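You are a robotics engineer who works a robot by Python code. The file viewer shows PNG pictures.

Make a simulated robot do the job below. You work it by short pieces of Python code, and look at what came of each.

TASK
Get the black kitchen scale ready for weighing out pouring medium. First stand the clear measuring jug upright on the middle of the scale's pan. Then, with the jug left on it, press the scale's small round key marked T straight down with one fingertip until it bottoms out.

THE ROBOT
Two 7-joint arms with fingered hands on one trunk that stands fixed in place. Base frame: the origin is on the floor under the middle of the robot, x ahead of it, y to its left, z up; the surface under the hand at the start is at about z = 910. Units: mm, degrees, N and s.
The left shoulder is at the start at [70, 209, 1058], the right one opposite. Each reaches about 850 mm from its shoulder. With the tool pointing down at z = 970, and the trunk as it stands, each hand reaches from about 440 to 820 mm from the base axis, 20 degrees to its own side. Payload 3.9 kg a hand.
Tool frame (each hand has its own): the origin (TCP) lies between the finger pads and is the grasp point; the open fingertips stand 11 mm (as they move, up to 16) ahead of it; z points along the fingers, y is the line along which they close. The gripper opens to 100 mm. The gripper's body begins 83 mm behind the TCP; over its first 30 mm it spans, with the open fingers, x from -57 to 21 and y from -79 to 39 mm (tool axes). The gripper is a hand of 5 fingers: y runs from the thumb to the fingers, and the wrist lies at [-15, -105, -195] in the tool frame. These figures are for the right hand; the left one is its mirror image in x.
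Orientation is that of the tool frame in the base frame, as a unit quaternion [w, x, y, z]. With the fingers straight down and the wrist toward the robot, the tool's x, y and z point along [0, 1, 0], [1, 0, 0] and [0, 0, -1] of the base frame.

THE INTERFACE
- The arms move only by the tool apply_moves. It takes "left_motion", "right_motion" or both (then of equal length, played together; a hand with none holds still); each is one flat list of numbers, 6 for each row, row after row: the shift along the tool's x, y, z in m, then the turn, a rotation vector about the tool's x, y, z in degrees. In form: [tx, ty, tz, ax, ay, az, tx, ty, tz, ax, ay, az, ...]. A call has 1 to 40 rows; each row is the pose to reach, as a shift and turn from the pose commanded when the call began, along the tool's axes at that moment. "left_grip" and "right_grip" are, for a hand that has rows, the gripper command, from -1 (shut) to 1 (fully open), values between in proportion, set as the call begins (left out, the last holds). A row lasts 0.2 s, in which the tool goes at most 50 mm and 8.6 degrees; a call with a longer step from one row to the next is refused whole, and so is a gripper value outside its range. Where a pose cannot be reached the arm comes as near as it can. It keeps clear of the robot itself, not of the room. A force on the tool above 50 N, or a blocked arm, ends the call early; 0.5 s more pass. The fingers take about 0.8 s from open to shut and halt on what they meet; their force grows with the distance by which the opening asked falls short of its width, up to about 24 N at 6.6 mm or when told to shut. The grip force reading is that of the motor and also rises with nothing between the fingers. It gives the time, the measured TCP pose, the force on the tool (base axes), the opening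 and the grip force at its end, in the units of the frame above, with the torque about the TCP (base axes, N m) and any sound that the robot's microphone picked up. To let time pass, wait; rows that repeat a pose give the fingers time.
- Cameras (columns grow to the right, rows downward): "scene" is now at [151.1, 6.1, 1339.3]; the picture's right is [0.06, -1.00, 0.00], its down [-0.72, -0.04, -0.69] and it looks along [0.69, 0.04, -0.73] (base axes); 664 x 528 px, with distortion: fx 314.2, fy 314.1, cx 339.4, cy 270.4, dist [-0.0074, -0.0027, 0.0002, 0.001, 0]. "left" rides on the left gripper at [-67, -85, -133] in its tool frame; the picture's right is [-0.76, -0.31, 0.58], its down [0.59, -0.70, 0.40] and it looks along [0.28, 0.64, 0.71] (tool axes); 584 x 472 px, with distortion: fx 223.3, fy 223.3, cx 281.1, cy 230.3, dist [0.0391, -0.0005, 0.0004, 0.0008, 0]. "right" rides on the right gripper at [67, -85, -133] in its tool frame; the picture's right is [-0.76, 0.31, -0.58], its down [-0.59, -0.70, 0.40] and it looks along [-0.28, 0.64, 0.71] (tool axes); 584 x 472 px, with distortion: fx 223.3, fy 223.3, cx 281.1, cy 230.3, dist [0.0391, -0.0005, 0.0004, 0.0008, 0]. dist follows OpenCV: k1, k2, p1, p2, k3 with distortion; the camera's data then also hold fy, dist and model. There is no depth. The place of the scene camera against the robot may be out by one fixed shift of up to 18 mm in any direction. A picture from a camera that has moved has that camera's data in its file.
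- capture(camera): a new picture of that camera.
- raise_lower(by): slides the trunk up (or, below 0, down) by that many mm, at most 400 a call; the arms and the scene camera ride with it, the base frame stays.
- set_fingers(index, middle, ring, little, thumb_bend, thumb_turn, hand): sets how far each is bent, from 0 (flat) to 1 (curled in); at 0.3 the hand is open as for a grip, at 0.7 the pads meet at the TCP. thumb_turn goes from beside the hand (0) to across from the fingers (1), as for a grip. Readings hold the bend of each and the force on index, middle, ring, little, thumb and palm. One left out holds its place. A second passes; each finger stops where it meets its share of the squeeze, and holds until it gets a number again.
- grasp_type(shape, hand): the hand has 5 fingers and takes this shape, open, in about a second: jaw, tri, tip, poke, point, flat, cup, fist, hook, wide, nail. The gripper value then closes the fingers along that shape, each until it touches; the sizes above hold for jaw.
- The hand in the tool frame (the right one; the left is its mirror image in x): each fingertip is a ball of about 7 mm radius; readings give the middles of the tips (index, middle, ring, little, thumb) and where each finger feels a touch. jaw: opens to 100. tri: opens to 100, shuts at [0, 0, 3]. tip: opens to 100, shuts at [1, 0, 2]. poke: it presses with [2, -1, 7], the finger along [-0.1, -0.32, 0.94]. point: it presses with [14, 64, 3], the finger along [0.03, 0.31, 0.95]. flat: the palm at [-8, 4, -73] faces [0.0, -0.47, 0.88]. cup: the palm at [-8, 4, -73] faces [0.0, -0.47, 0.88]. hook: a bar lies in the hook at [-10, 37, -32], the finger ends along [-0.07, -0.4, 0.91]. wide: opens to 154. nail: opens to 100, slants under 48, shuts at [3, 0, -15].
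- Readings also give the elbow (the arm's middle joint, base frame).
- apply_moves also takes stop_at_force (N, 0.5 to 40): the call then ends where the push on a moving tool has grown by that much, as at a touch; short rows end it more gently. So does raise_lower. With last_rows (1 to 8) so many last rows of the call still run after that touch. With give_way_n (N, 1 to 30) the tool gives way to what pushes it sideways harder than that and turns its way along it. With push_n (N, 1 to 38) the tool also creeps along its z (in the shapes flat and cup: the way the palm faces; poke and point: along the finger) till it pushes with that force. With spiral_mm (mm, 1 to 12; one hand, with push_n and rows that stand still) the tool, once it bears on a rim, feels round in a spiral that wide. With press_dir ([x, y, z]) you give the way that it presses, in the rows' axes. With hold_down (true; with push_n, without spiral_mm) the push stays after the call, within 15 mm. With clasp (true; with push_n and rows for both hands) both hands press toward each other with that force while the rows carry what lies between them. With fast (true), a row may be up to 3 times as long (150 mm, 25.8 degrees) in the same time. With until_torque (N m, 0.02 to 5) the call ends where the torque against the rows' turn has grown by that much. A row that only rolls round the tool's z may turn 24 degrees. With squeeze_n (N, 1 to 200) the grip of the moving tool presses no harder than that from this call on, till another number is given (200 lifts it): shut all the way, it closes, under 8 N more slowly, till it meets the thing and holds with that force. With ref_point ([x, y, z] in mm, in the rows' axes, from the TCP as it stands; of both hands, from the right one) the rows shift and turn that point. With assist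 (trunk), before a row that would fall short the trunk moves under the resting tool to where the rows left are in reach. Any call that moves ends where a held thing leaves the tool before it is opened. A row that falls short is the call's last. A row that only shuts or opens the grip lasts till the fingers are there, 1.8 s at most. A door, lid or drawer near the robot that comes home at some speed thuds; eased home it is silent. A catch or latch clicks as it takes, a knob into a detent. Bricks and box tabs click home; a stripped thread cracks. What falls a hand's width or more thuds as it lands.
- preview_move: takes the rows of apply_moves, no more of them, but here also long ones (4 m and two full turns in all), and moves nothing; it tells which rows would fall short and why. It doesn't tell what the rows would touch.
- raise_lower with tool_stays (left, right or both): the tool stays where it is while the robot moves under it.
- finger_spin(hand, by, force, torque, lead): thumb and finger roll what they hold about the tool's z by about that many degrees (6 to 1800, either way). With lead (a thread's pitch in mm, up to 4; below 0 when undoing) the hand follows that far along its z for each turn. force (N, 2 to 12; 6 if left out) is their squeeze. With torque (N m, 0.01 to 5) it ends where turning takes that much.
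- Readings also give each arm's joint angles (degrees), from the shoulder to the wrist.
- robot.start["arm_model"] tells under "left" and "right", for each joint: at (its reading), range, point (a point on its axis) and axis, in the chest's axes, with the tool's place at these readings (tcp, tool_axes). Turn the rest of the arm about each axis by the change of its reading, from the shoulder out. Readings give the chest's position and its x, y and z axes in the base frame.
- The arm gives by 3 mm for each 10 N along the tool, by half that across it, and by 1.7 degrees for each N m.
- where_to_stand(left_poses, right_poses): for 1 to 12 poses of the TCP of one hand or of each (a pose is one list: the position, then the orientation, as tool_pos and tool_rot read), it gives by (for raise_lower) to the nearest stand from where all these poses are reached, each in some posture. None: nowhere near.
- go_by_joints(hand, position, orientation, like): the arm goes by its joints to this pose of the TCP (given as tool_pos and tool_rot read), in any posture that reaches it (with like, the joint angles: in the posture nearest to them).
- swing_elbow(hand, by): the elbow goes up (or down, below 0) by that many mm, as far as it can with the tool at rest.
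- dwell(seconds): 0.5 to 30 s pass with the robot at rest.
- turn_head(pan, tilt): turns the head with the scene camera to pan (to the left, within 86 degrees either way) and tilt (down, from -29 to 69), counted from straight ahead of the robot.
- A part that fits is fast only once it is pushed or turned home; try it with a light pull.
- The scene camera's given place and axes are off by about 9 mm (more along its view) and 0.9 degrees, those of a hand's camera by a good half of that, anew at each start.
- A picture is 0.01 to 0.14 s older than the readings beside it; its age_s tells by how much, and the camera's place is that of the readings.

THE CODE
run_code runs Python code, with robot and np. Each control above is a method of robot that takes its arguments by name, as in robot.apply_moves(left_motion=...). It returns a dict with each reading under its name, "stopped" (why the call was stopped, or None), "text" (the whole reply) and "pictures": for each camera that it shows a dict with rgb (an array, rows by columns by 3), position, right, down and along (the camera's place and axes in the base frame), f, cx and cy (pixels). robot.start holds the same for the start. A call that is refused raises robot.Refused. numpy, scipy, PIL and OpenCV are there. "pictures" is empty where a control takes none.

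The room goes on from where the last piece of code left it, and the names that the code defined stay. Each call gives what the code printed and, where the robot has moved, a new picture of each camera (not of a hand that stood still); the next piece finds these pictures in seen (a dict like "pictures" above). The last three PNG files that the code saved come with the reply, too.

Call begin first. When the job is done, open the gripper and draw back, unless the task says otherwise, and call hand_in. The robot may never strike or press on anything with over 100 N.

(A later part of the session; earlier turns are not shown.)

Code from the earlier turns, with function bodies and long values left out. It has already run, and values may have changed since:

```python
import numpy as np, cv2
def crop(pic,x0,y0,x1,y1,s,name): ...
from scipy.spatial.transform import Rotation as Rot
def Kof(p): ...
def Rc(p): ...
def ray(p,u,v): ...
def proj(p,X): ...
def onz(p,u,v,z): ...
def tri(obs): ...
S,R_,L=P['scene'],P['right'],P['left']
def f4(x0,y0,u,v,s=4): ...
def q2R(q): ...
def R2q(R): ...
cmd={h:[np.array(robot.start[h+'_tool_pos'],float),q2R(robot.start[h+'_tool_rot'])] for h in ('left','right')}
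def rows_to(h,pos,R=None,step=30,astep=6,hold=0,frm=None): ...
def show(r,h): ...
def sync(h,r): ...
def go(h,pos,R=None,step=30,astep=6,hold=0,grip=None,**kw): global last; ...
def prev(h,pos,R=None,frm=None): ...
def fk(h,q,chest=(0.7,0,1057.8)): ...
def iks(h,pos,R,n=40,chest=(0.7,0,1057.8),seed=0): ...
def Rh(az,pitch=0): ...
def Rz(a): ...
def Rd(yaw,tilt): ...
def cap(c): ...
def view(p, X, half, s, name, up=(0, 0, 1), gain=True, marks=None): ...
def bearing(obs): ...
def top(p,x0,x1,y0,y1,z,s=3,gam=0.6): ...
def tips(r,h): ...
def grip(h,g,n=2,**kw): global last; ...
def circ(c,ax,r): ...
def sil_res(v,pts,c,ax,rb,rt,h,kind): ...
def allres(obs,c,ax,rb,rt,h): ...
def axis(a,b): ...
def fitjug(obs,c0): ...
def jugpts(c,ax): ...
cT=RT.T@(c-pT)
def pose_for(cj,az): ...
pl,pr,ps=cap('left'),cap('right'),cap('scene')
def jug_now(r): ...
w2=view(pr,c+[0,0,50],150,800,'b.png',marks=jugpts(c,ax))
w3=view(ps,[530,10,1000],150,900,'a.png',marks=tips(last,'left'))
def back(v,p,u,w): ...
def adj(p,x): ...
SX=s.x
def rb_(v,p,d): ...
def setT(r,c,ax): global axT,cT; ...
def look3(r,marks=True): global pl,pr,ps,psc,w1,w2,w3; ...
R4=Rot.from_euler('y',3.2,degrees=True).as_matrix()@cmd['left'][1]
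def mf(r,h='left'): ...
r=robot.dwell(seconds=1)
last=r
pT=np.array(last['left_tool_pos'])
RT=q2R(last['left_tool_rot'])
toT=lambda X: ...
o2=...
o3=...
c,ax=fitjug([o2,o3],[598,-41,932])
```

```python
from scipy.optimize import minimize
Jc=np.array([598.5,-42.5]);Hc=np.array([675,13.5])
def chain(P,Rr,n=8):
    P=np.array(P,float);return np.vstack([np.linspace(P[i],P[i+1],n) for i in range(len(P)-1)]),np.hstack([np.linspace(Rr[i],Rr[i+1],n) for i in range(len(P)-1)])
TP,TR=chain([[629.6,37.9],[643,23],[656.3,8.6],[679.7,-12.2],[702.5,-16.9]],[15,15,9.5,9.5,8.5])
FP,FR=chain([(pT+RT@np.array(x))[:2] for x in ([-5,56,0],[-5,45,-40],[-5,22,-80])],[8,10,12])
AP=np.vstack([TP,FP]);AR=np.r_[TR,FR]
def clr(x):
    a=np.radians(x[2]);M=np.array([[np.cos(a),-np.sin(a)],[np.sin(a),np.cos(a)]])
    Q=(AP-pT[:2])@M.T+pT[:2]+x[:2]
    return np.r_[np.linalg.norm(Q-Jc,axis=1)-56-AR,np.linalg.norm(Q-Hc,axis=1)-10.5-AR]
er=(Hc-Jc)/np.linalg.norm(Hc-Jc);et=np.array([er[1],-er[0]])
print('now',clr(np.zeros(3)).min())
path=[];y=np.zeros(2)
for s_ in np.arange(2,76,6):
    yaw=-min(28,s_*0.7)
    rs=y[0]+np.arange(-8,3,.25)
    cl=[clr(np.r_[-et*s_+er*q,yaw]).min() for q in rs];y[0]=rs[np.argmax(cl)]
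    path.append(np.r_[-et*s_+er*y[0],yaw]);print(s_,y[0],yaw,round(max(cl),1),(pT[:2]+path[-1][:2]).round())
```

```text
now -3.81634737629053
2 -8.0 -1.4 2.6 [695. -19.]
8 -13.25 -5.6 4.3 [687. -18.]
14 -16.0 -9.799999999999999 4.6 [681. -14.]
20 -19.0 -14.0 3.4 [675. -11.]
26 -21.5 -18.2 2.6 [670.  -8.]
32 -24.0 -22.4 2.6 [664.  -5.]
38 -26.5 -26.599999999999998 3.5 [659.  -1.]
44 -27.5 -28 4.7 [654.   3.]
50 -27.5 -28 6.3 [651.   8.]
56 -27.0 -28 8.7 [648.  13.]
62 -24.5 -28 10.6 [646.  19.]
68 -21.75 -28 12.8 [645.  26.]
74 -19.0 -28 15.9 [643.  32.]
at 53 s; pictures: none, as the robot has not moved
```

```python
def step_out(i):
    x=path[i];r=go('left',pT+[x[0]-1,x[1],-4],Rz(x[2])@RT,step=2.5,astep=1.5,hold=1);return r
for i in range(5):
    r=step_out(i)
    if max(r['left_finger forces'])>0.5: print('touch',r.get('left_touch'));break
look3(r,False)
_=view(pr,[680,0,1030],70,900,'a.png')
```

```text
t 53.6 stopped None | pos [696.1, -19.1, 1021.1] rot [0.511, 0.348, 0.719, -0.315] F [-0.4, 0.9, -0.7] T [-0.03, 0.0, 0.06] gap 42.9 gf 0.0 ff [0.1, 0.0, 0.0, 0.0, 0.0, 0.0] elbow [305.6, 336.6, 1173.9] q [119.9, 30.8, 56.2, 99.0, 14.1, 41.5, -5.4]
t 54.7 stopped None | pos [687.2, -18.4, 1020.5] rot [0.499, 0.378, 0.705, -0.333] F [-0.7, -0.7, 0.7] T [0.01, -0.01, -0.02] gap 42.9 gf 0.1 ff [0.0, 0.0, 0.0, 0.0, 0.1, 0.0] elbow [301.8, 350.8, 1168.1] q [119.5, 33.7, 56.5, 100.0, 13.8, 35.6, -5.4]
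t 55.7 stopped None | pos [681.1, -14.4, 1020.1] rot [0.488, 0.401, 0.692, -0.351] F [-0.1, 0.5, 0.1] T [0.0, 0.0, -0.02] gap 42.9 gf 0.1 ff [0.0, 0.0, 0.0, 0.0, 0.1, 0.0] elbow [294.5, 358.1, 1164.0] q [119.3, 36.2, 56.5, 100.4, 14.2, 29.6, -5.5]
t 56.6 stopped None | pos [675.3, -10.8, 1019.5] rot [0.475, 0.426, 0.677, -0.367] F [-0.6, 0.5, 0.0] T [0.0, 0.02, 0.01] gap 42.9 gf 0.0 ff [0.1, 0.1, 0.0, 0.0, 0.1, 0.0] elbow [286.5, 369.3, 1158.6] q [119.2, 38.3, 56.4, 100.2, 15.0, 23.0, -5.6]
t 57.7 stopped None | pos [669.7, -9.2, 1020.1] rot [0.46, 0.453, 0.66, -0.386] F [-0.1, -0.9, -0.4] T [0.0, 0.02, -0.01] gap 42.9 gf 0.2 ff [0.1, 0.1, 0.1, 0.0, 0.0, 0.0] elbow [284.8, 375.5, 1156.7] q [119.1, 39.9, 56.0, 99.2, 16.3, 15.4, -5.5]
[5.63752264e+02 3.60174354e-01 9.16615187e+02] [-1.63406271e-02 -4.18430129e-04  9.99866395e-01]
at 58 s; pictures: scene, left, b.png, c.png, a.png
```

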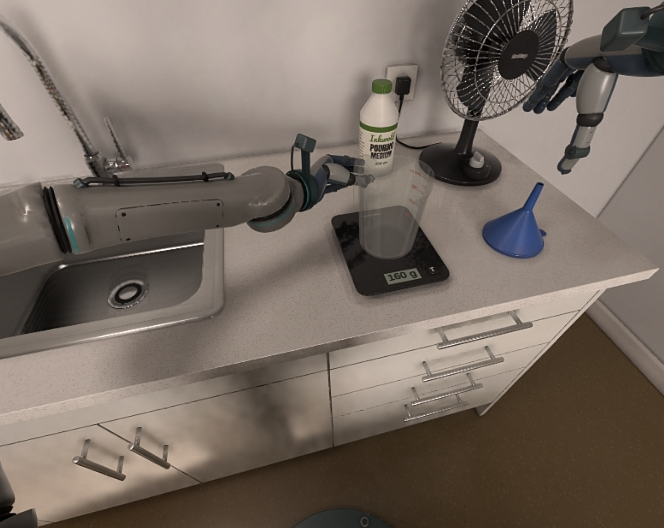

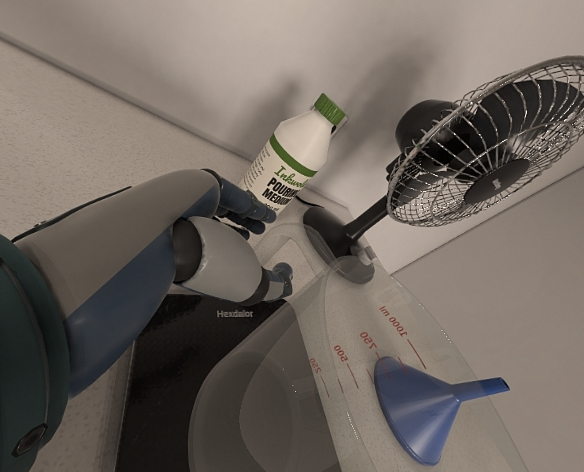

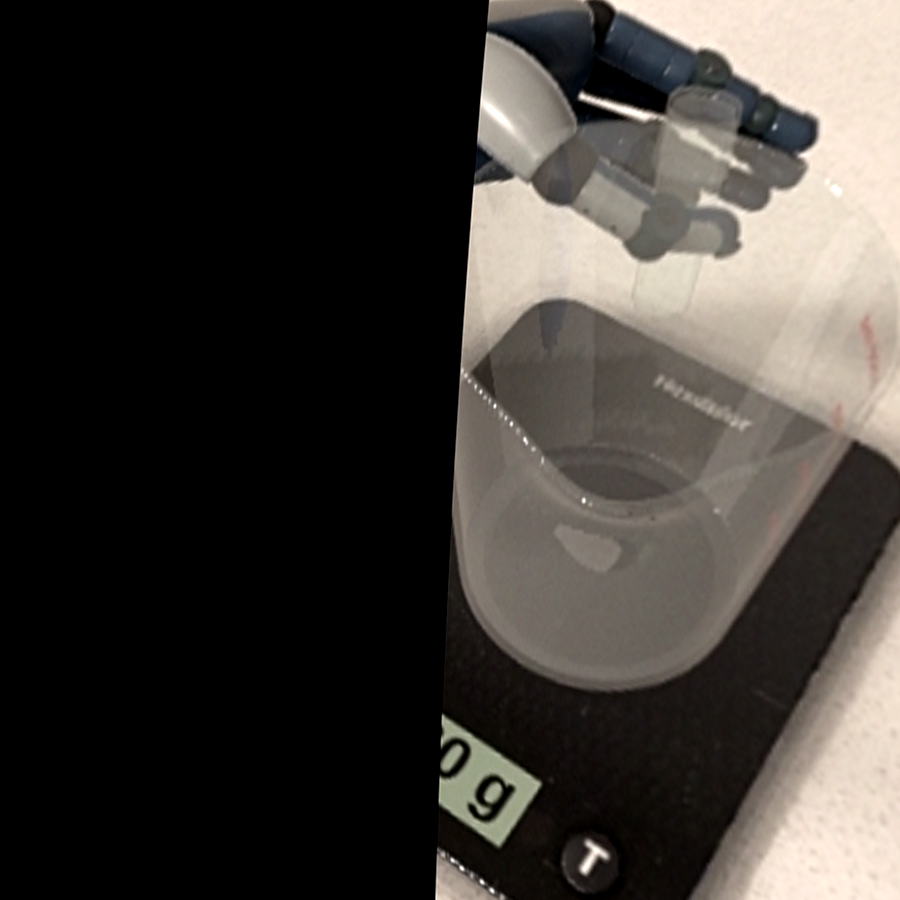

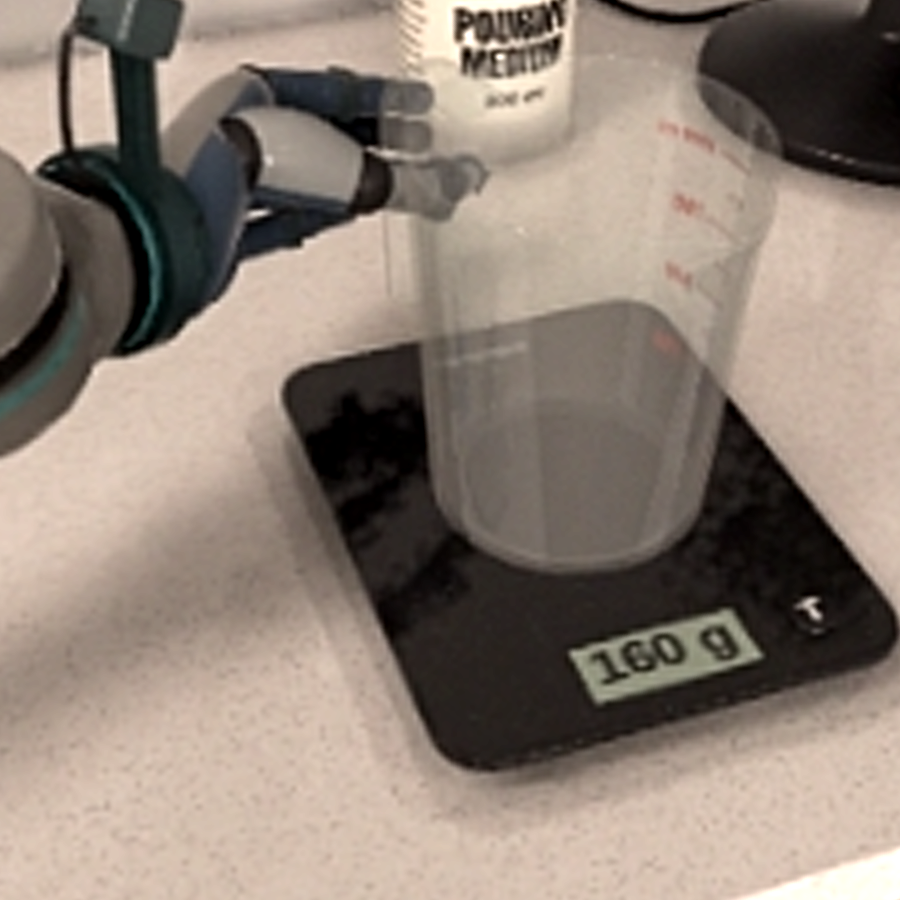

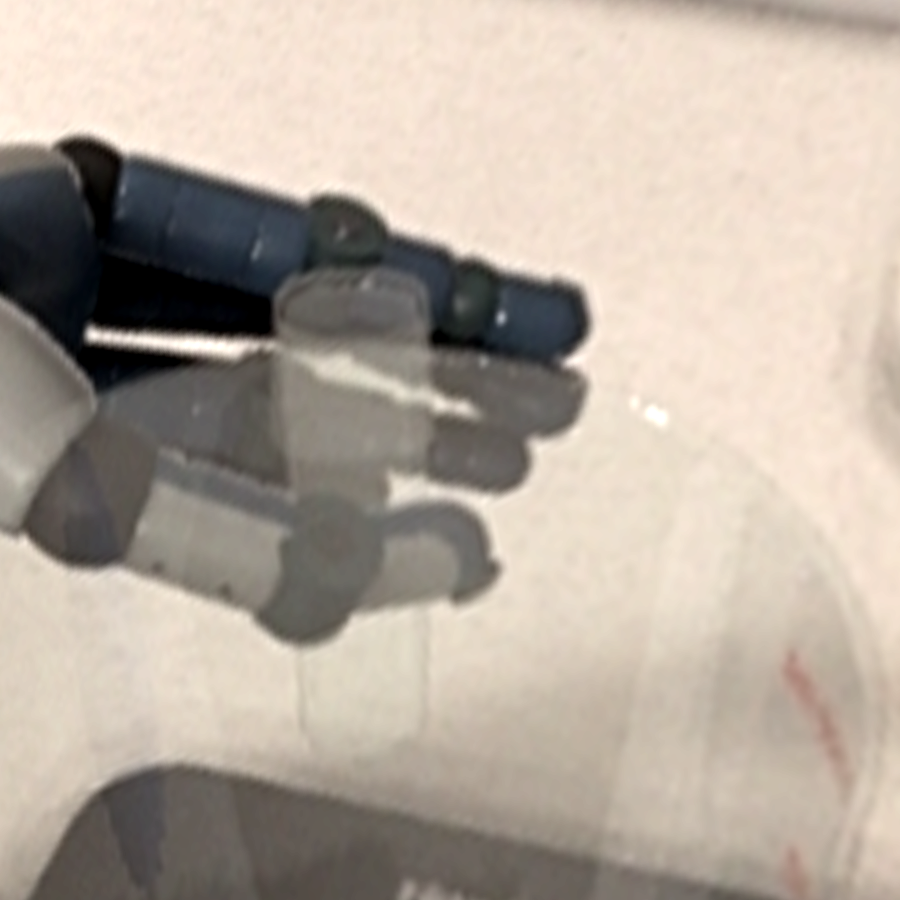

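```python
ok_=True
for i in range(5,len(path)):
    r=step_out(i)
    if max(r['left_finger forces'])>0.5 or r['stopped']: print('touch',r.get('left_touch'));ok_=False;break
if ok_:
    r=go('left',cmd['left'][0]+[-5,50,0],step=10)
```

```text
t 58.6 stopped None | pos [666.3, -4.8, 1020.7] rot [0.447, 0.475, 0.643, -0.402] F [-0.3, 0.2, 1.1] T [0.03, 0.01, -0.05] gap 42.9 gf 0.1 ff [0.0, 0.0, 0.0, 0.0, 0.0, 0.1] elbow [283.3, 378.3, 1157.5] q [119.1, 41.0, 55.5, 98.2, 17.4, 8.7, -5.1]
t 59.8 stopped None | pos [658.5, -1.5, 1021.6] rot [0.428, 0.497, 0.627, -0.419] F [0.4, 0.5, 0.1] T [-0.01, -0.01, 0.03] gap 42.9 gf 0.0 ff [0.0, 0.1, 0.0, 0.1, 0.0, 0.1] elbow [279.0, 380.7, 1158.5] q [119.9, 41.5, 53.8, 96.4, 19.3, 0.6, -3.7]
t 60.7 stopped None | pos [656.4, 2.6, 1021.2] rot [0.425, 0.505, 0.62, -0.424] F [-0.4, 0.6, 0.2] T [-0.01, 0.01, 0.0] gap 42.9 gf 0.0 ff [0.0, 0.0, 0.0, 0.0, 0.1, 0.0] elbow [275.9, 387.9, 1152.4] q [119.8, 42.6, 53.9, 96.7, 19.1, -1.3, -3.9]
t 61.5 stopped None | pos [649.6, 5.3, 1020.2] rot [0.425, 0.506, 0.62, -0.423] F [-0.5, -0.1, -1.1] T [0.03, 0.0, 0.0] gap 42.9 gf 0.1 ff [0.0, 0.1, 0.1, 0.1, 0.0, 0.1] elbow [270.4, 391.3, 1154.7] q [120.5, 43.9, 53.5, 98.0, 18.8, -1.2, -4.1]
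t 62.6 stopped None | pos [648.8, 11.3, 1021.6] rot [0.425, 0.506, 0.62, -0.423] F [0.2, 1.1, 0.2] T [0.01, 0.0, 0.0] gap 42.9 gf 0.2 ff [0.0, 0.0, 0.1, 0.0, 0.0, 0.0] elbow [267.6, 395.3, 1153.2] q [120.9, 44.7, 53.0, 98.7, 18.7, -1.6, -4.1]
t 63.5 stopped None | pos [647.1, 18.0, 1021.4] rot [0.426, 0.505, 0.62, -0.423] F [-0.1, -0.5, -0.3] T [0.0, 0.0, 0.0] gap 42.9 gf 0.0 ff [0.0, 0.0, 0.0, 0.0, 0.0, 0.0] elbow [264.9, 397.5, 1153.9] q [121.5, 45.7, 52.3, 99.2, 18.7, -2.2, -4.0]
t 64.6 stopped None | pos [645.2, 25.3, 1018.8] rot [0.426, 0.505, 0.62, -0.423] F [0.6, -0.3, 0.2] T [0.02, 0.0, 0.01] gap 42.9 gf 0.0 ff [0.0, 0.0, 0.0, 0.1, 0.1, 0.1] elbow [262.4, 402.4, 1155.9] q [121.9, 46.8, 51.8, 99.7, 18.6, -2.8, -4.1]
t 65.6 stopped None | pos [643.0, 32.0, 1020.2] rot [0.426, 0.505, 0.62, -0.424] F [0.6, 0.2, 0.8] T [0.0, 0.01, 0.03] gap 42.9 gf 0.1 ff [0.0, 0.0, 0.1, 0.0, 0.0, 0.0] elbow [258.5, 407.2, 1157.1] q [122.7, 47.7, 51.0, 100.1, 18.6, -3.7, -3.9]
t 67.2 stopped None | pos [639.9, 81.3, 1020.0] rot [0.426, 0.504, 0.62, -0.423] F [-0.6, 0.6, 0.4] T [0.01, -0.03, 0.04] gap 42.9 gf 0.0 ff [0.0, 0.0, 0.1, 0.0, 0.0, 0.1] elbow [233.9, 425.0, 1154.4] q [126.9, 53.2, 45.7, 100.5, 18.5, -10.3, -2.4]
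at 67 s; pictures: scene, left
```

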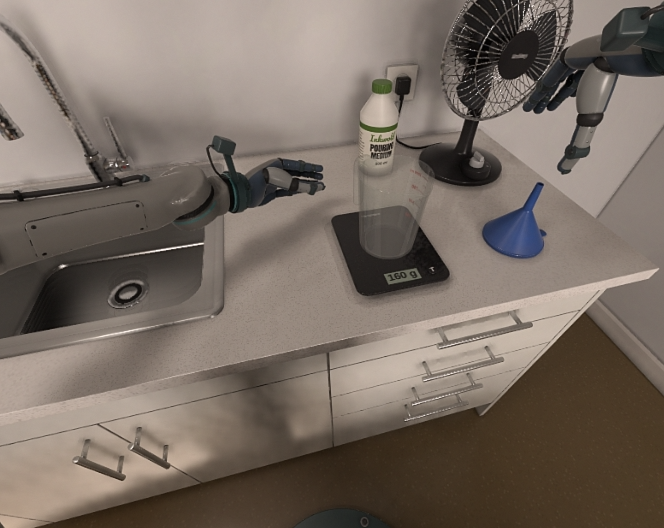

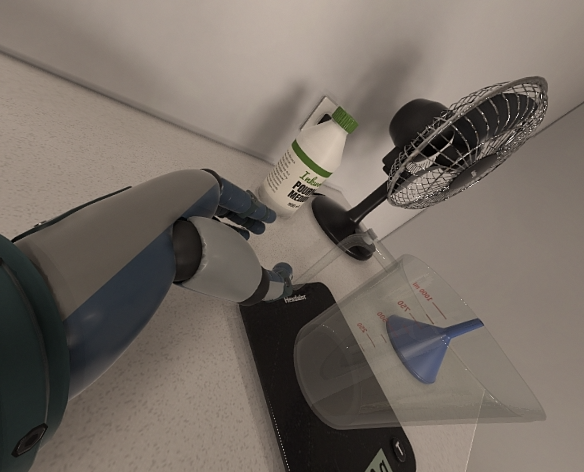

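```python
r=go('left',[600,150,1050],step=20)
r=go('left',[540,130,1050],Rh(-90,20),step=20,grip=1)
r=robot.grasp_type(shape='poke',hand='right');last=r;show(r,'right');print(r['right_fingertips'],r['right_bend'])
pl,pr,ps=cap('left'),cap('right'),cap('scene');psc=adj(ps,SX)
J=np.array([598,-42,932.]);up=np.array([0,0,1.])
u1=view(pl,[570,-60,1000],150,900,'a.png',marks=jugpts(J,up))
u2=view(pr,[570,-60,1000],150,900,'b.png',marks=jugpts(J,up))
u3=view(psc,[570,-60,1000],150,900,'c.png',marks=jugpts(J,up))
```

```text
t 68.7 stopped None | pos [601.5, 148.5, 1051.4] rot [0.425, 0.506, 0.62, -0.423] F [-0.7, 0.3, -0.4] T [-0.02, 0.03, -0.03] gap 42.9 gf 0.0 ff [0.1, 0.0, 0.0, 0.0, 0.0, 0.0] elbow [172.6, 450.4, 1169.0] q [147.9, 61.5, 27.5, 106.1, 15.0, -19.7, 6.1]
t 69.9 stopped None | pos [541.2, 129.6, 1051.0] rot [0.408, 0.579, 0.578, -0.405] F [0.4, 0.5, 0.6] T [0.0, 0.02, 0.03] gap 99.7 gf 0.0 ff [0.0, 0.0, 0.0, 0.0, 0.0, 0.0] elbow [140.9, 468.4, 1162.7] q [158.5, 67.2, 20.4, 115.5, 8.8, -22.3, 3.8]
t 71.5 stopped None | pos [554.9, -225.2, 1159.1] rot [0.072, 0.671, 0.734, 0.079] F [-0.2, 0.4, -0.3] T [0.0, -0.03, -0.02] gap 0.1 gf 0.0 ff [0.0, 0.0, 0.1, 0.0, 0.0, 0.1] elbow [155.7, -435.8, 1214.4] q [156.9, 57.2, 54.9, 102.4, 76.8, 78.0, -165.5]
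[[2.2, 6.4, 1.0], [-8.9, -10.0, -28.0], [-24.0, -13.4, -32.7], [-38.3, -12.1, -39.2], [11.1, 1.9, -36.0]] [0.71, 0.88, 0.88, 0.9, 1.0, 0.94]
at 71 s; pictures: scene, right, left, a.png, b.png, c.png
```

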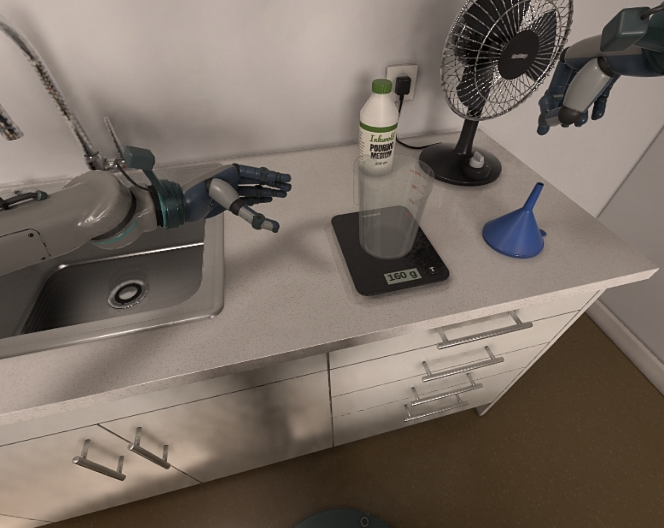

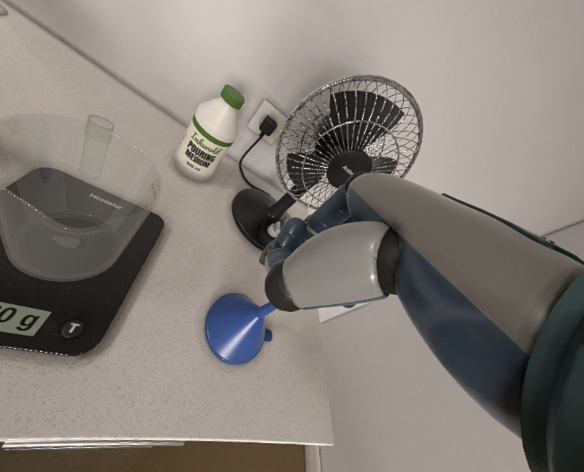

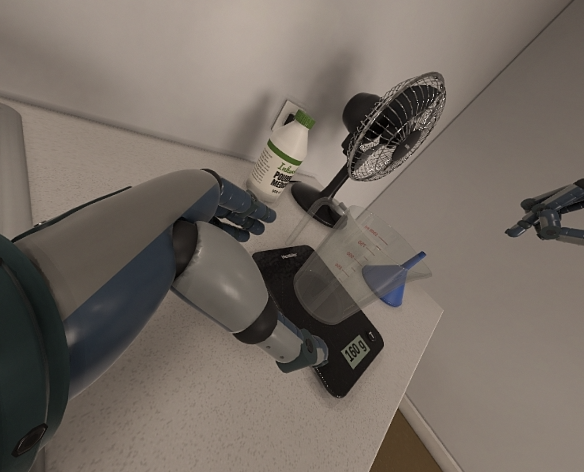

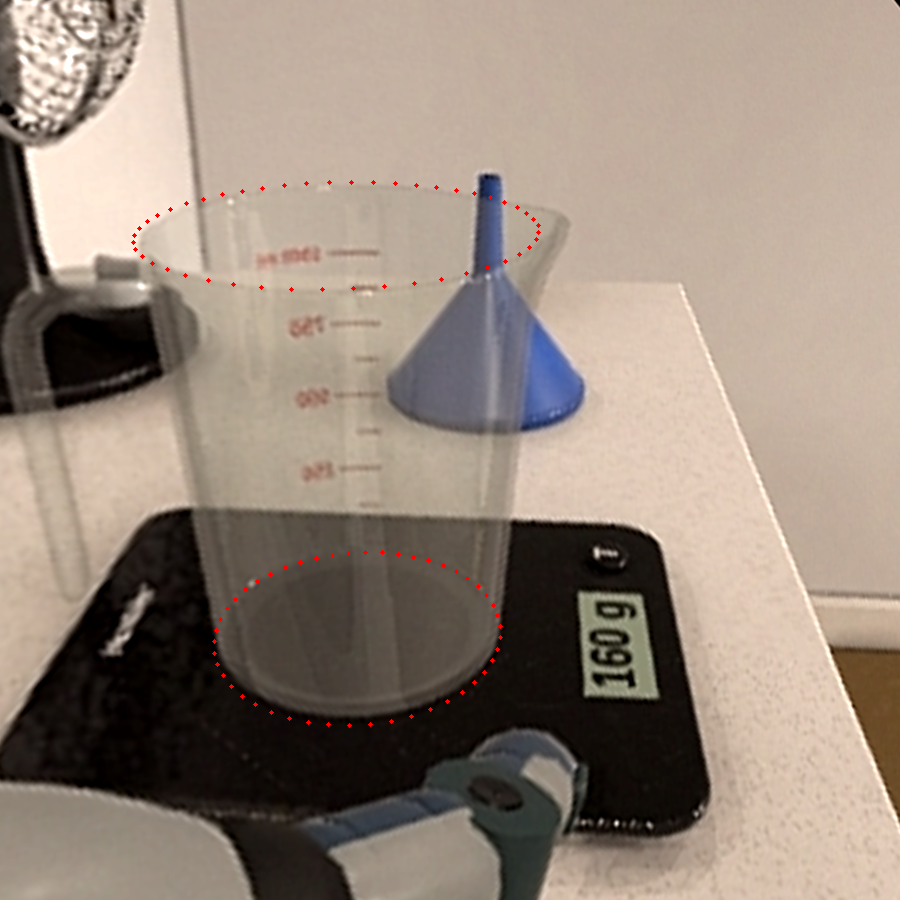

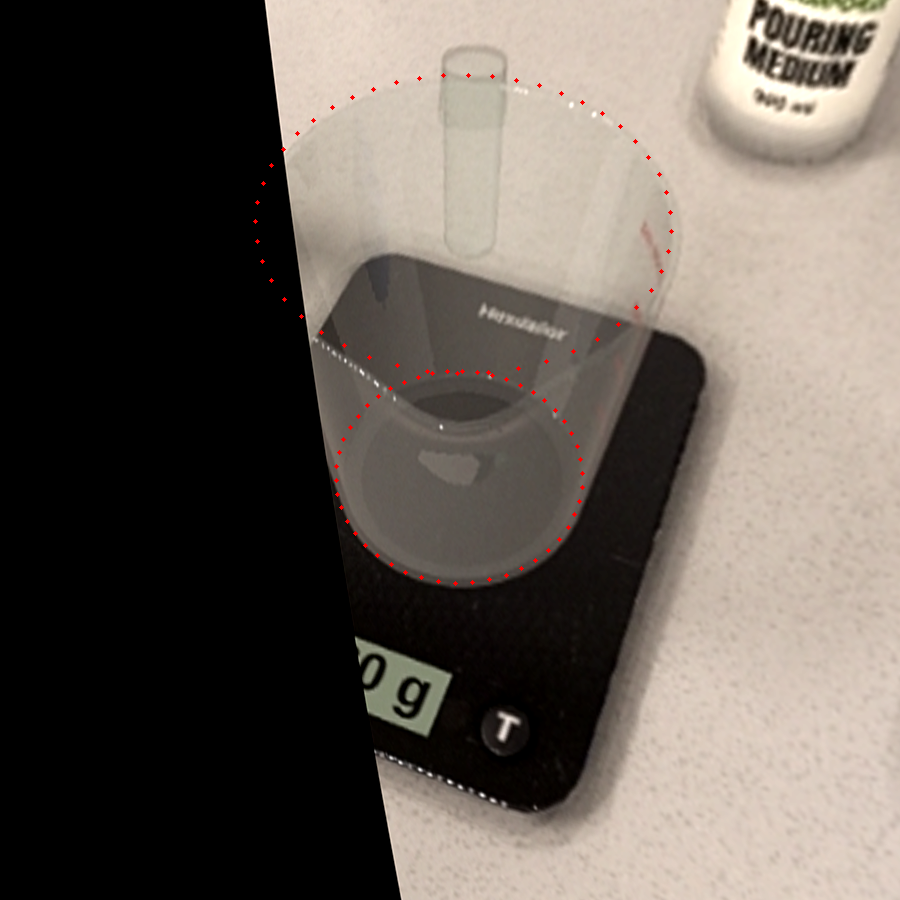

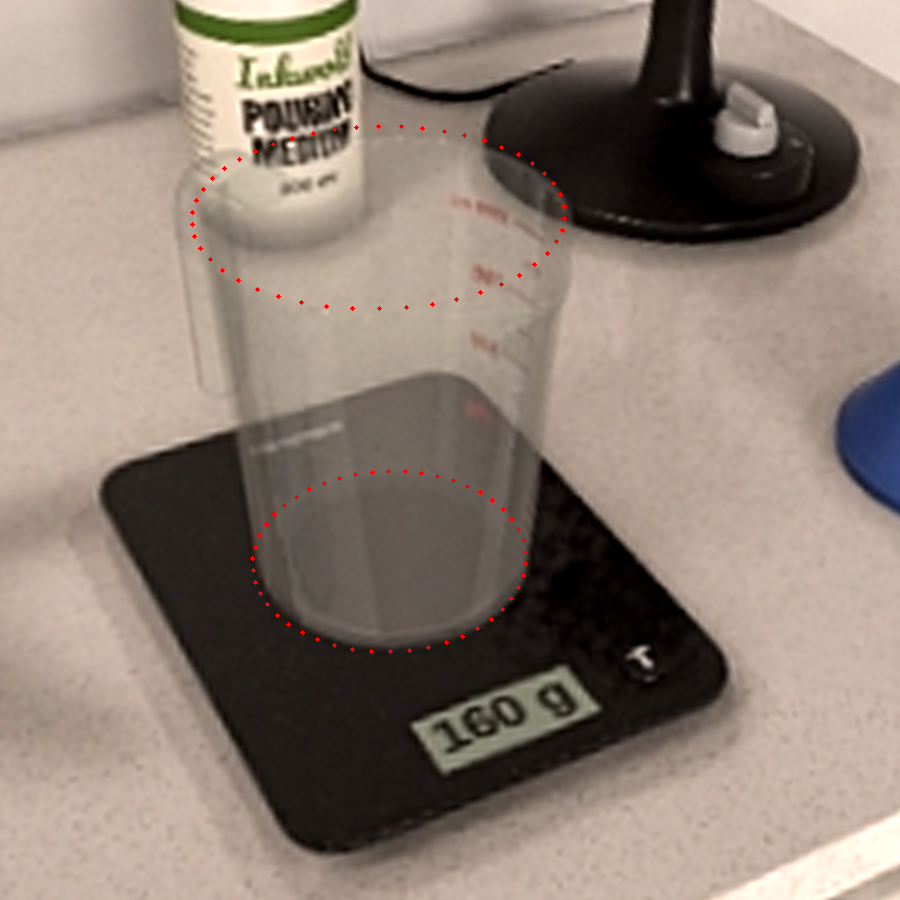

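```python
print('T',tri([(u1,607,553),(u2,507,727),(u3,643,658)]),tri([(u1,607,553),(u2,507,727)]))
print('T on 933 ',onz(u1,607,553,933),onz(u2,507,727,933),onz(R_,*f4(0,150,468,757),933))
print('spout',tri([(u1,566,216),(u2,455,428)]))
fdir=np.array([-0.1,-0.32,0.94]);fdir/=np.linalg.norm(fdir)
def Rpoke(yaw):
    R=Rd(yaw,19);v=R@fdir;rv=np.cross(v,[0,0,-1]);return Rot.from_rotvec(rv/np.linalg.norm(rv)*np.arcsin(np.linalg.norm(rv))).as_matrix()@R
Rp=Rpoke(0);print(Rp,Rp@fdir)
ft=np.array(last['right_fingertips']);print((ft-ft[0])@Rp.T)
print('wrist',Rp@([-15,-105,-195]-ft[0]),'cam',Rp@([67,-85,-133]-ft[0]))
for c_ in ([21,39,-83],[21,39,-113],[23,40,-60],[23,40,-127],[23,-55,-127]): print(c_,Rp@(c_-ft[0]))
T=np.array([526,-121,933.])
def tcp_for(tipc,R=None):
    R=Rp if R is None else R; return np.array(tipc,float)-R@ft[0]
pa=tcp_for(T+[-15,-70,70])
prev('right',pa,Rp)
```

```text
T (array([ 526.9, -121. ,  933.6]), [0.4, 1.3, 1.5]) (array([ 526.6, -122. ,  932.6]), [0.3, 0.3])
T on 933  [ 526.7638518  -121.41448506  933.        ] [ 526.23919555 -122.05484809  933.        ] [ 526.00214597 -121.04642989  933.        ]
spout (array([ 540.4,  -86.5, 1074.4]), [0.8, 0.8])
[[ 1.74542203e-04  9.46644227e-01  3.22280433e-01]
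 [ 9.94967240e-01 -3.24570922e-02  9.47983559e-02]
 [ 1.00200602e-01  3.20641926e-01 -9.41885659e-01]] [-1.28494199e-17 -2.35738473e-18 -1.00000000e+00]
[[  0.           0.           0.        ]
 [-24.87303529 -13.26099237  20.94392983]
 [-29.60897928 -28.62019586  22.76758079]
 [-30.47566055 -43.50661093  27.87380347]
 [-16.18272161   5.49372618  34.29866607]]
wrist [-168.62613382  -32.07819421  147.16662818] cam [-129.69754999   54.7374757   103.39900522]
[21, 39, -83] [ 3.79232684  9.68422102 91.45509346]
[21, 39, -113] [ -5.87608615   6.84027034 119.71166323]
[23, 40, -60] [12.1517701  13.82206059 70.31276644]
[23, 40, -127] [ -9.4410189    7.47057075 133.41910558]
[23, -55, -127] [-99.37222044  10.5539945  102.95812257]
every row is in reach
right fingertips at the last pose, as now bent (base frame): [[512.0, -191.0, 1002.0], [486.0, -205.0, 1023.0], [482.0, -220.0, 1024.0], [480.0, -234.0, 1029.0], [495.0, -186.0, 1036.0]]
at 71 s; pictures: scene
```

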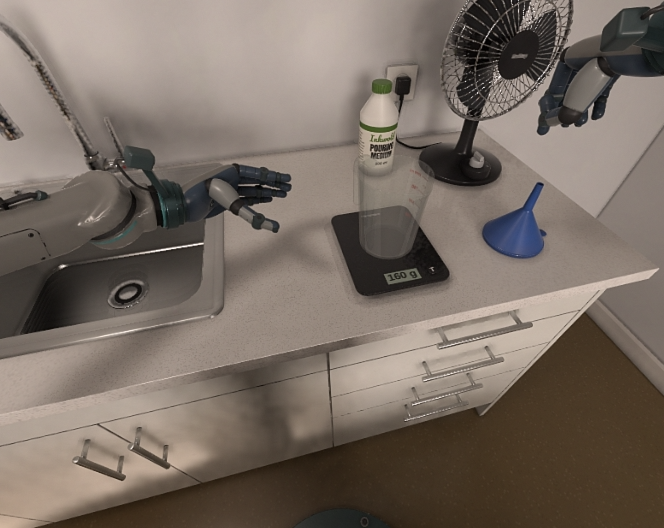

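```python
T=np.array([526.4,-121.4,933.])
r=go('right',pa,Rp,step=25)
prev('right',tcp_for(T+[0,0,0]),Rp)
r=go('right',tcp_for(T+[-5,-40,30]),Rp,step=12)
r=go('right',tcp_for(T+[0,0,7+14]),Rp,step=8,hold=2)
def lookT(r):
    global pl,pr,ps,psc,t1,t2,t3
    pl,pr,ps=cap('left'),cap('right'),cap('scene');psc=adj(ps,SX)
    tp=tips(r,'right');print('tips',tp.round(1))
    t1=view(pl,T+[0,0,15],60,700,'a.png',marks=[tp[0],T])
    t2=view(pr,T+[0,0,15],60,700,'b.png',marks=[tp[0],T])
    t3=view(psc,T+[0,20,50],130,700,'c.png',marks=[tp[0],T])
lookT(r)
```

```text
t 73.4 stopped None | pos [503.9, -192.6, 1001.5] rot [0.08, 0.702, 0.691, 0.15] F [0.1, 0.5, 0.3] T [-0.02, 0.01, -0.02] gap 0.1 gf 0.1 ff [0.0, 0.1, 0.1, 0.0, 0.0, 0.0] elbow [130.3, -486.3, 1122.1] q [148.4, 77.8, 49.1, 137.2, 41.3, 72.5, -129.8]
every row is in reach
right fingertips at the last pose, as now bent (base frame): [[522.0, -121.0, 932.0], [500.0, -135.0, 956.0], [492.0, -151.0, 962.0], [490.0, -163.0, 967.0], [505.0, -120.0, 967.0]]
t 75.0 stopped None | pos [514.1, -164.0, 960.5] rot [0.081, 0.703, 0.691, 0.149] F [0.6, -0.7, -0.6] T [0.0, 0.02, 0.01] gap 0.1 gf 0.0 ff [0.1, 0.0, 0.0, 0.0, 0.0, 0.0] elbow [159.9, -469.6, 1143.6] q [141.5, 69.2, 47.5, 137.1, 33.2, 68.7, -115.9]
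t 76.6 stopped None | pos [520.9, -123.5, 951.2] rot [0.08, 0.703, 0.691, 0.151] F [0.4, -0.1, -0.8] T [0.02, 0.02, -0.03] gap 0.1 gf 0.1 ff [0.1, 0.0, 0.1, 0.0, 0.0, 0.0] elbow [200.7, -443.1, 1172.9] q [137.3, 58.5, 50.2, 135.2, 30.7, 69.8, -106.0]
tips [[ 523.1 -120.6  952.1]
 [ 500.3 -134.3  976.5]
 [ 492.5 -151.3  982.4]
 [ 490.7 -162.3  987.7]
 [ 505.8 -120.1  988.3]]
at 77 s; pictures: scene, right, a.png, b.png, c.png
```

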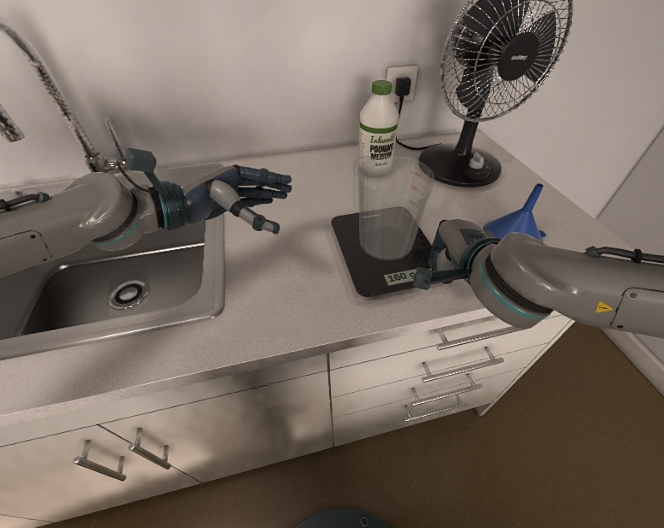

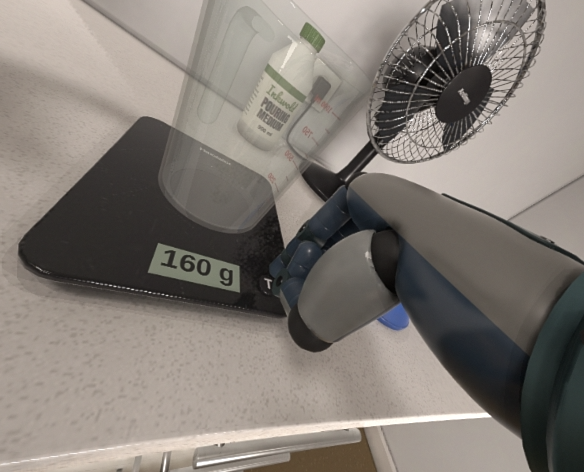

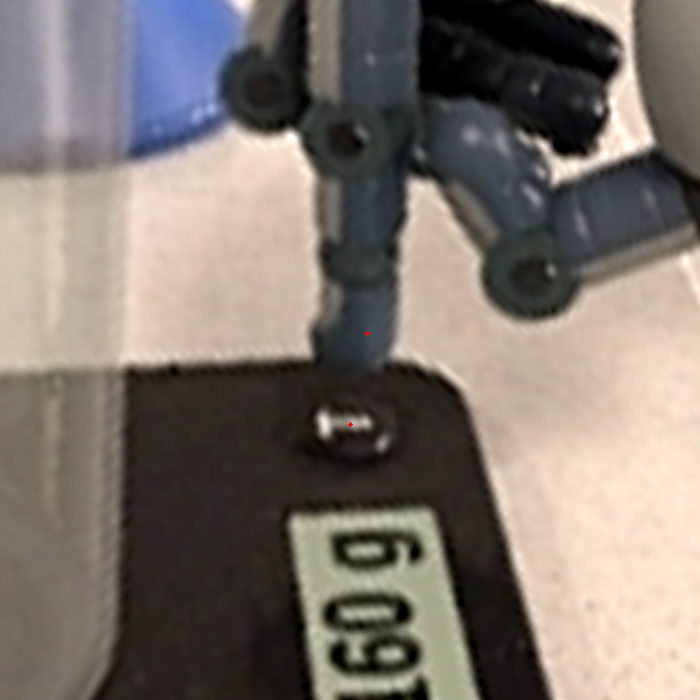

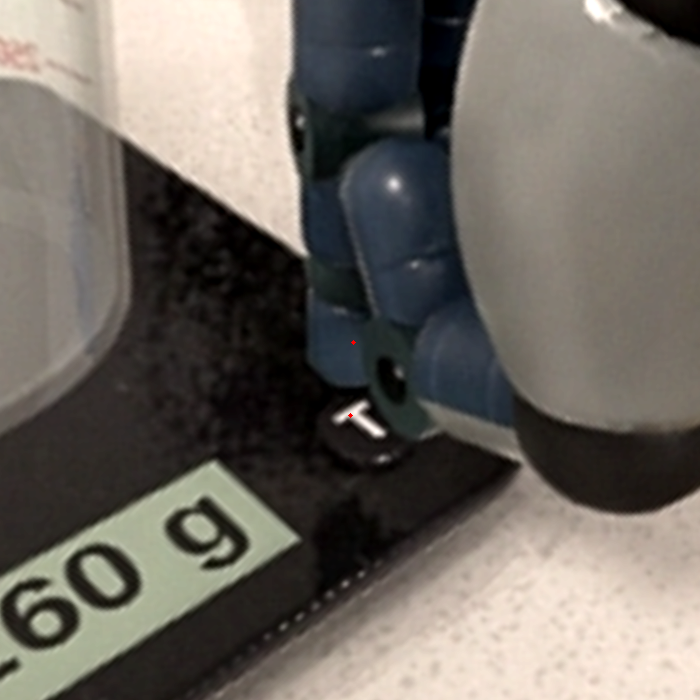

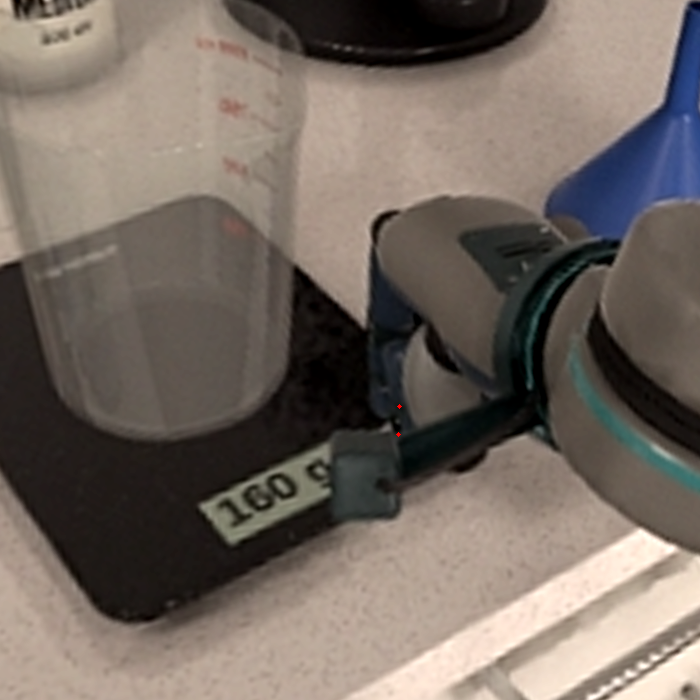

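```python
print('thumb joint',tri([(t1,535,275),(t2,392,375)]))
print('key',tri([(t1,352,423),(t2,361,420)]),'tip',tri([(t1,355,335),(t2,350,345)]))
r=go('right',cmd['right'][0]+[0.3,-2.0,-7],Rp,step=2,hold=3)
print(mf(r,'right'))
lookT(r)
```

```text
thumb joint (array([ 494.1, -114. ,  969.4]), [0.4, 0.4])
key (array([ 526.3, -123.6,  931.5]), [0.2, 0.2]) tip (array([ 525.1, -121. ,  950.6]), [0.5, 0.5])
t 78.1 stopped None | pos [518.9, -126.1, 944.6] rot [0.079, 0.702, 0.692, 0.149] F [0.4, -0.2, 0.1] T [0.0, 0.0, 0.0] gap 0.1 gf 0.1 ff [0.0, 0.0, 0.1, 0.0, 0.0, 0.0] elbow [197.8, -445.4, 1165.1] q [135.7, 59.5, 50.6, 135.6, 29.0, 70.1, -106.1]
[0.0, 0.19, -0.11]
tips [[ 521.1 -123.2  945.4]
 [ 498.5 -136.9  970. ]
 [ 490.7 -153.9  975.9]
 [ 489.  -164.9  981.2]
 [ 503.9 -122.6  981.8]]
at 78 s; pictures: scene, right, a.png, b.png, c.png
```

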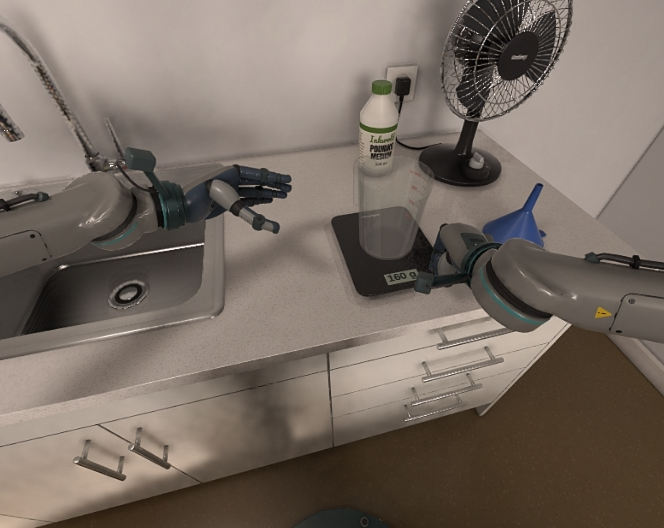

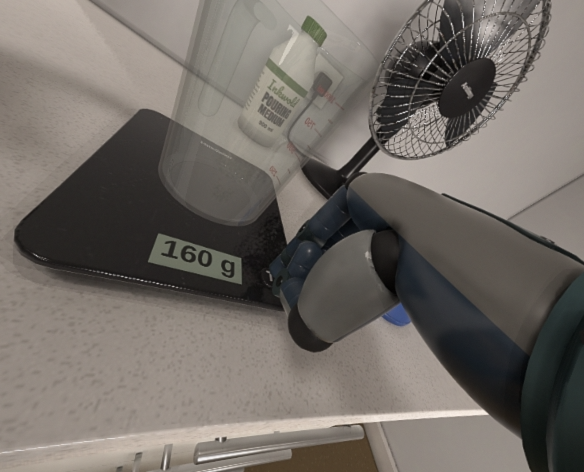

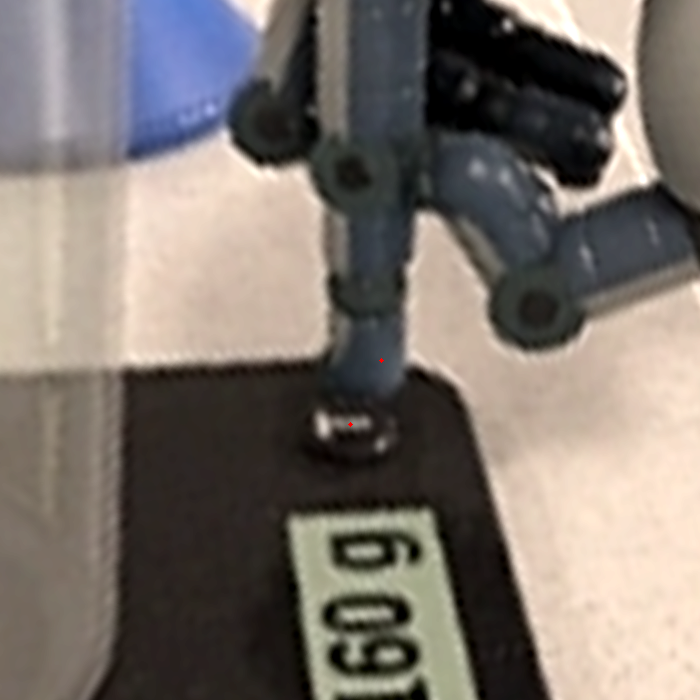

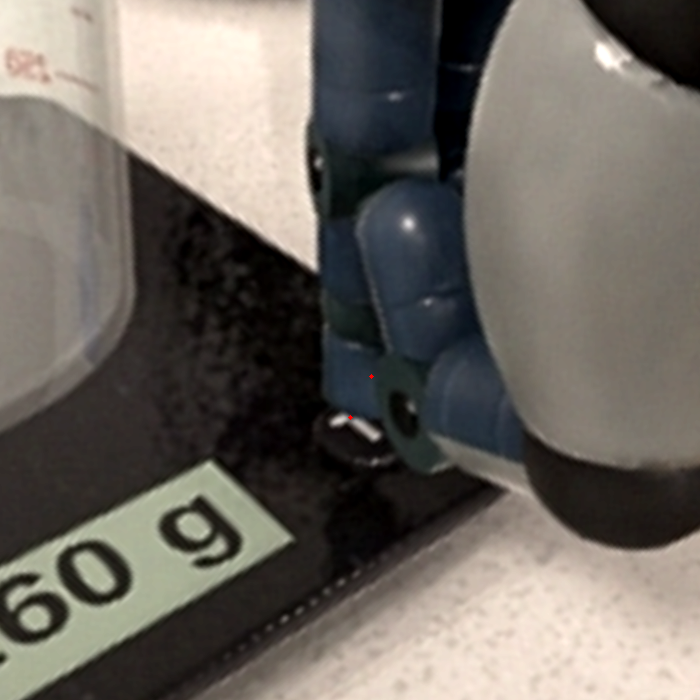

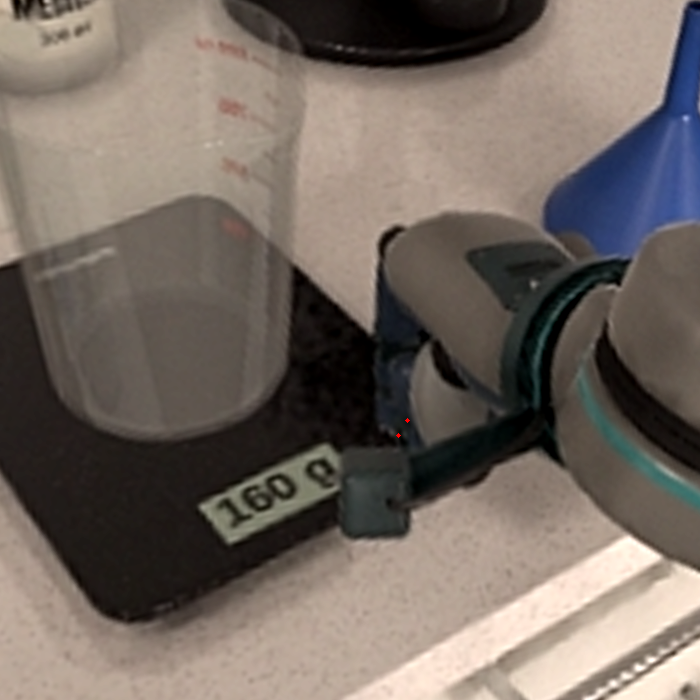

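```python
r=go('right',cmd['right'][0]+[2.5,0,0],Rp,step=2,hold=2)
p0=cmd['right'][0].copy()
r=go('right',p0+[0,0,-16],Rp,step=1,stop_at_force=8)
print(r['text'])
pb=cap('left');pb2=cap('right')
rb=r
pz=np.array(r['right_tool_pos'])
r=go('right',[pz[0],pz[1],p0[2]+8],Rp,step=5)
_=view(pb,T+[0,0,15],60,700,'a.png')
_=view(pb2,T+[0,0,15],60,700,'b.png')
```

```text
t 79.0 stopped None | pos [522.5, -125.2, 944.0] rot [0.079, 0.702, 0.692, 0.149] F [0.2, -0.2, 0.7] T [0.04, 0.05, 0.03] gap 0.1 gf 0.0 ff [0.1, 0.0, 0.1, 0.0, 0.0, 0.1] elbow [200.2, -442.6, 1163.4] q [135.6, 59.4, 50.6, 135.1, 29.2, 69.7, -106.3]
t 82.9 stopped stopped in row 16 (right hand): the force on the tool changed by as much as was asked; the commanded pose now lies on the row's line, as far along as the tool got | pos [523.8, -125.6, 933.6] rot [0.081, 0.702, 0.691, 0.153] F [-0.2, 0.1, 2.4] T [0.0, 0.01, 0.02] gap 0.1 gf 0.0 ff [2.3, 0.0, 0.1, 0.0, 0.0, 0.0] elbow [202.2, -444.4, 1162.4] q [134.4, 59.0, 49.6, 135.2, 26.6, 69.2, -104.2]
  >> heard: click
time_s: 82.9
left_tool_pos: [542.3, 129.1, 1049.6]
left_tool_rot: [0.407, 0.58, 0.578, -0.406]
left_ft_force: [0.1, 0.3, 0.1]
left_wrist_torque: [0.0, 0.02, 0.0]
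left_finger_gap: 99.7
left_gripper_force: 0.1
left_shape: jaw
left_bend: [0.3, 0.3, 0.3, 0.3, 0.28, 0.98]
left_finger forces: [0.0, 0.1, 0.1, 0.1, 0.1, 0.1]
left_fingertips: [[-5.3, 56.4, 0.3], [11.7, 57.1, 4.3], [26.6, 58.8, 0.0], [43.0, 53.1, -21.4], [-0.1, -57.7, 4.0]]
left_joint angles: [158.2, 67.3, 20.5, 115.6, 8.8, -22.3, 3.5]
left_elbow: [139.0, 470.3, 1160.2]
right_tool_pos: [523.8, -125.6, 933.6]
right_tool_rot: [0.081, 0.702, 0.691, 0.153]
right_ft_force: [-0.2, 0.1, 2.4]
right_wrist_torque: [0.0, 0.01, 0.02]
right_finger_gap: 0.1
right_gripper_force: 0.0
right_shape: poke
right_bend: [0.72, 0.91, 0.94, 0.95, 1.0, 1.0]
right_finger forces: [2.3, 0.0, 0.1, 0.0, 0.0, 0.0]
right_fingertips: [[3.0, 2.3, 0.2], [-8.2, -11.0, -31.5], [-24.5, -16.0, -41.2], [-34.9, -15.6, -47.8], [7.2, -2.5, -39.5]]
right_touch: [[-0.4, 4.2, 7.4], -, -, -, -]
right_joint angles: [134.4, 59.0, 49.6, 135.2, 26.6, 69.2, -104.2]
right_elbow: [202.2, -444.4, 1162.4]
right joints allow a turn about the tool's z of: [310.0, -40.0]
trunk travel left (down, up): [-701.0, 139.0]
chest position: [0.1, -0.7, 1057.6]
chest axes: [[1.0, 0.0, 0.0004], [0.0, 1.0, 0.0], [-0.0004, 0.0, 1.0]]
head pan, tilt: [3.5, 46.5]
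heard: click
stopped in row 16 (right hand): the force on the tool changed by as much as was asked; the commanded pose now lies on the row's line, as far along as the tool got
t 84.3 stopped None | pos [522.5, -126.7, 953.2] rot [0.077, 0.703, 0.691, 0.148] F [-0.5, -0.4, 1.0] T [-0.04, 0.05, 0.01] gap 0.1 gf 0.1 ff [0.0, 0.0, 0.0, 0.0, 0.0, 0.1] elbow [196.8, -444.5, 1168.2] q [137.1, 59.1, 50.8, 134.5, 31.8, 69.6, -107.4]
at 84 s; pictures: scene, right, a.png, b.png
```

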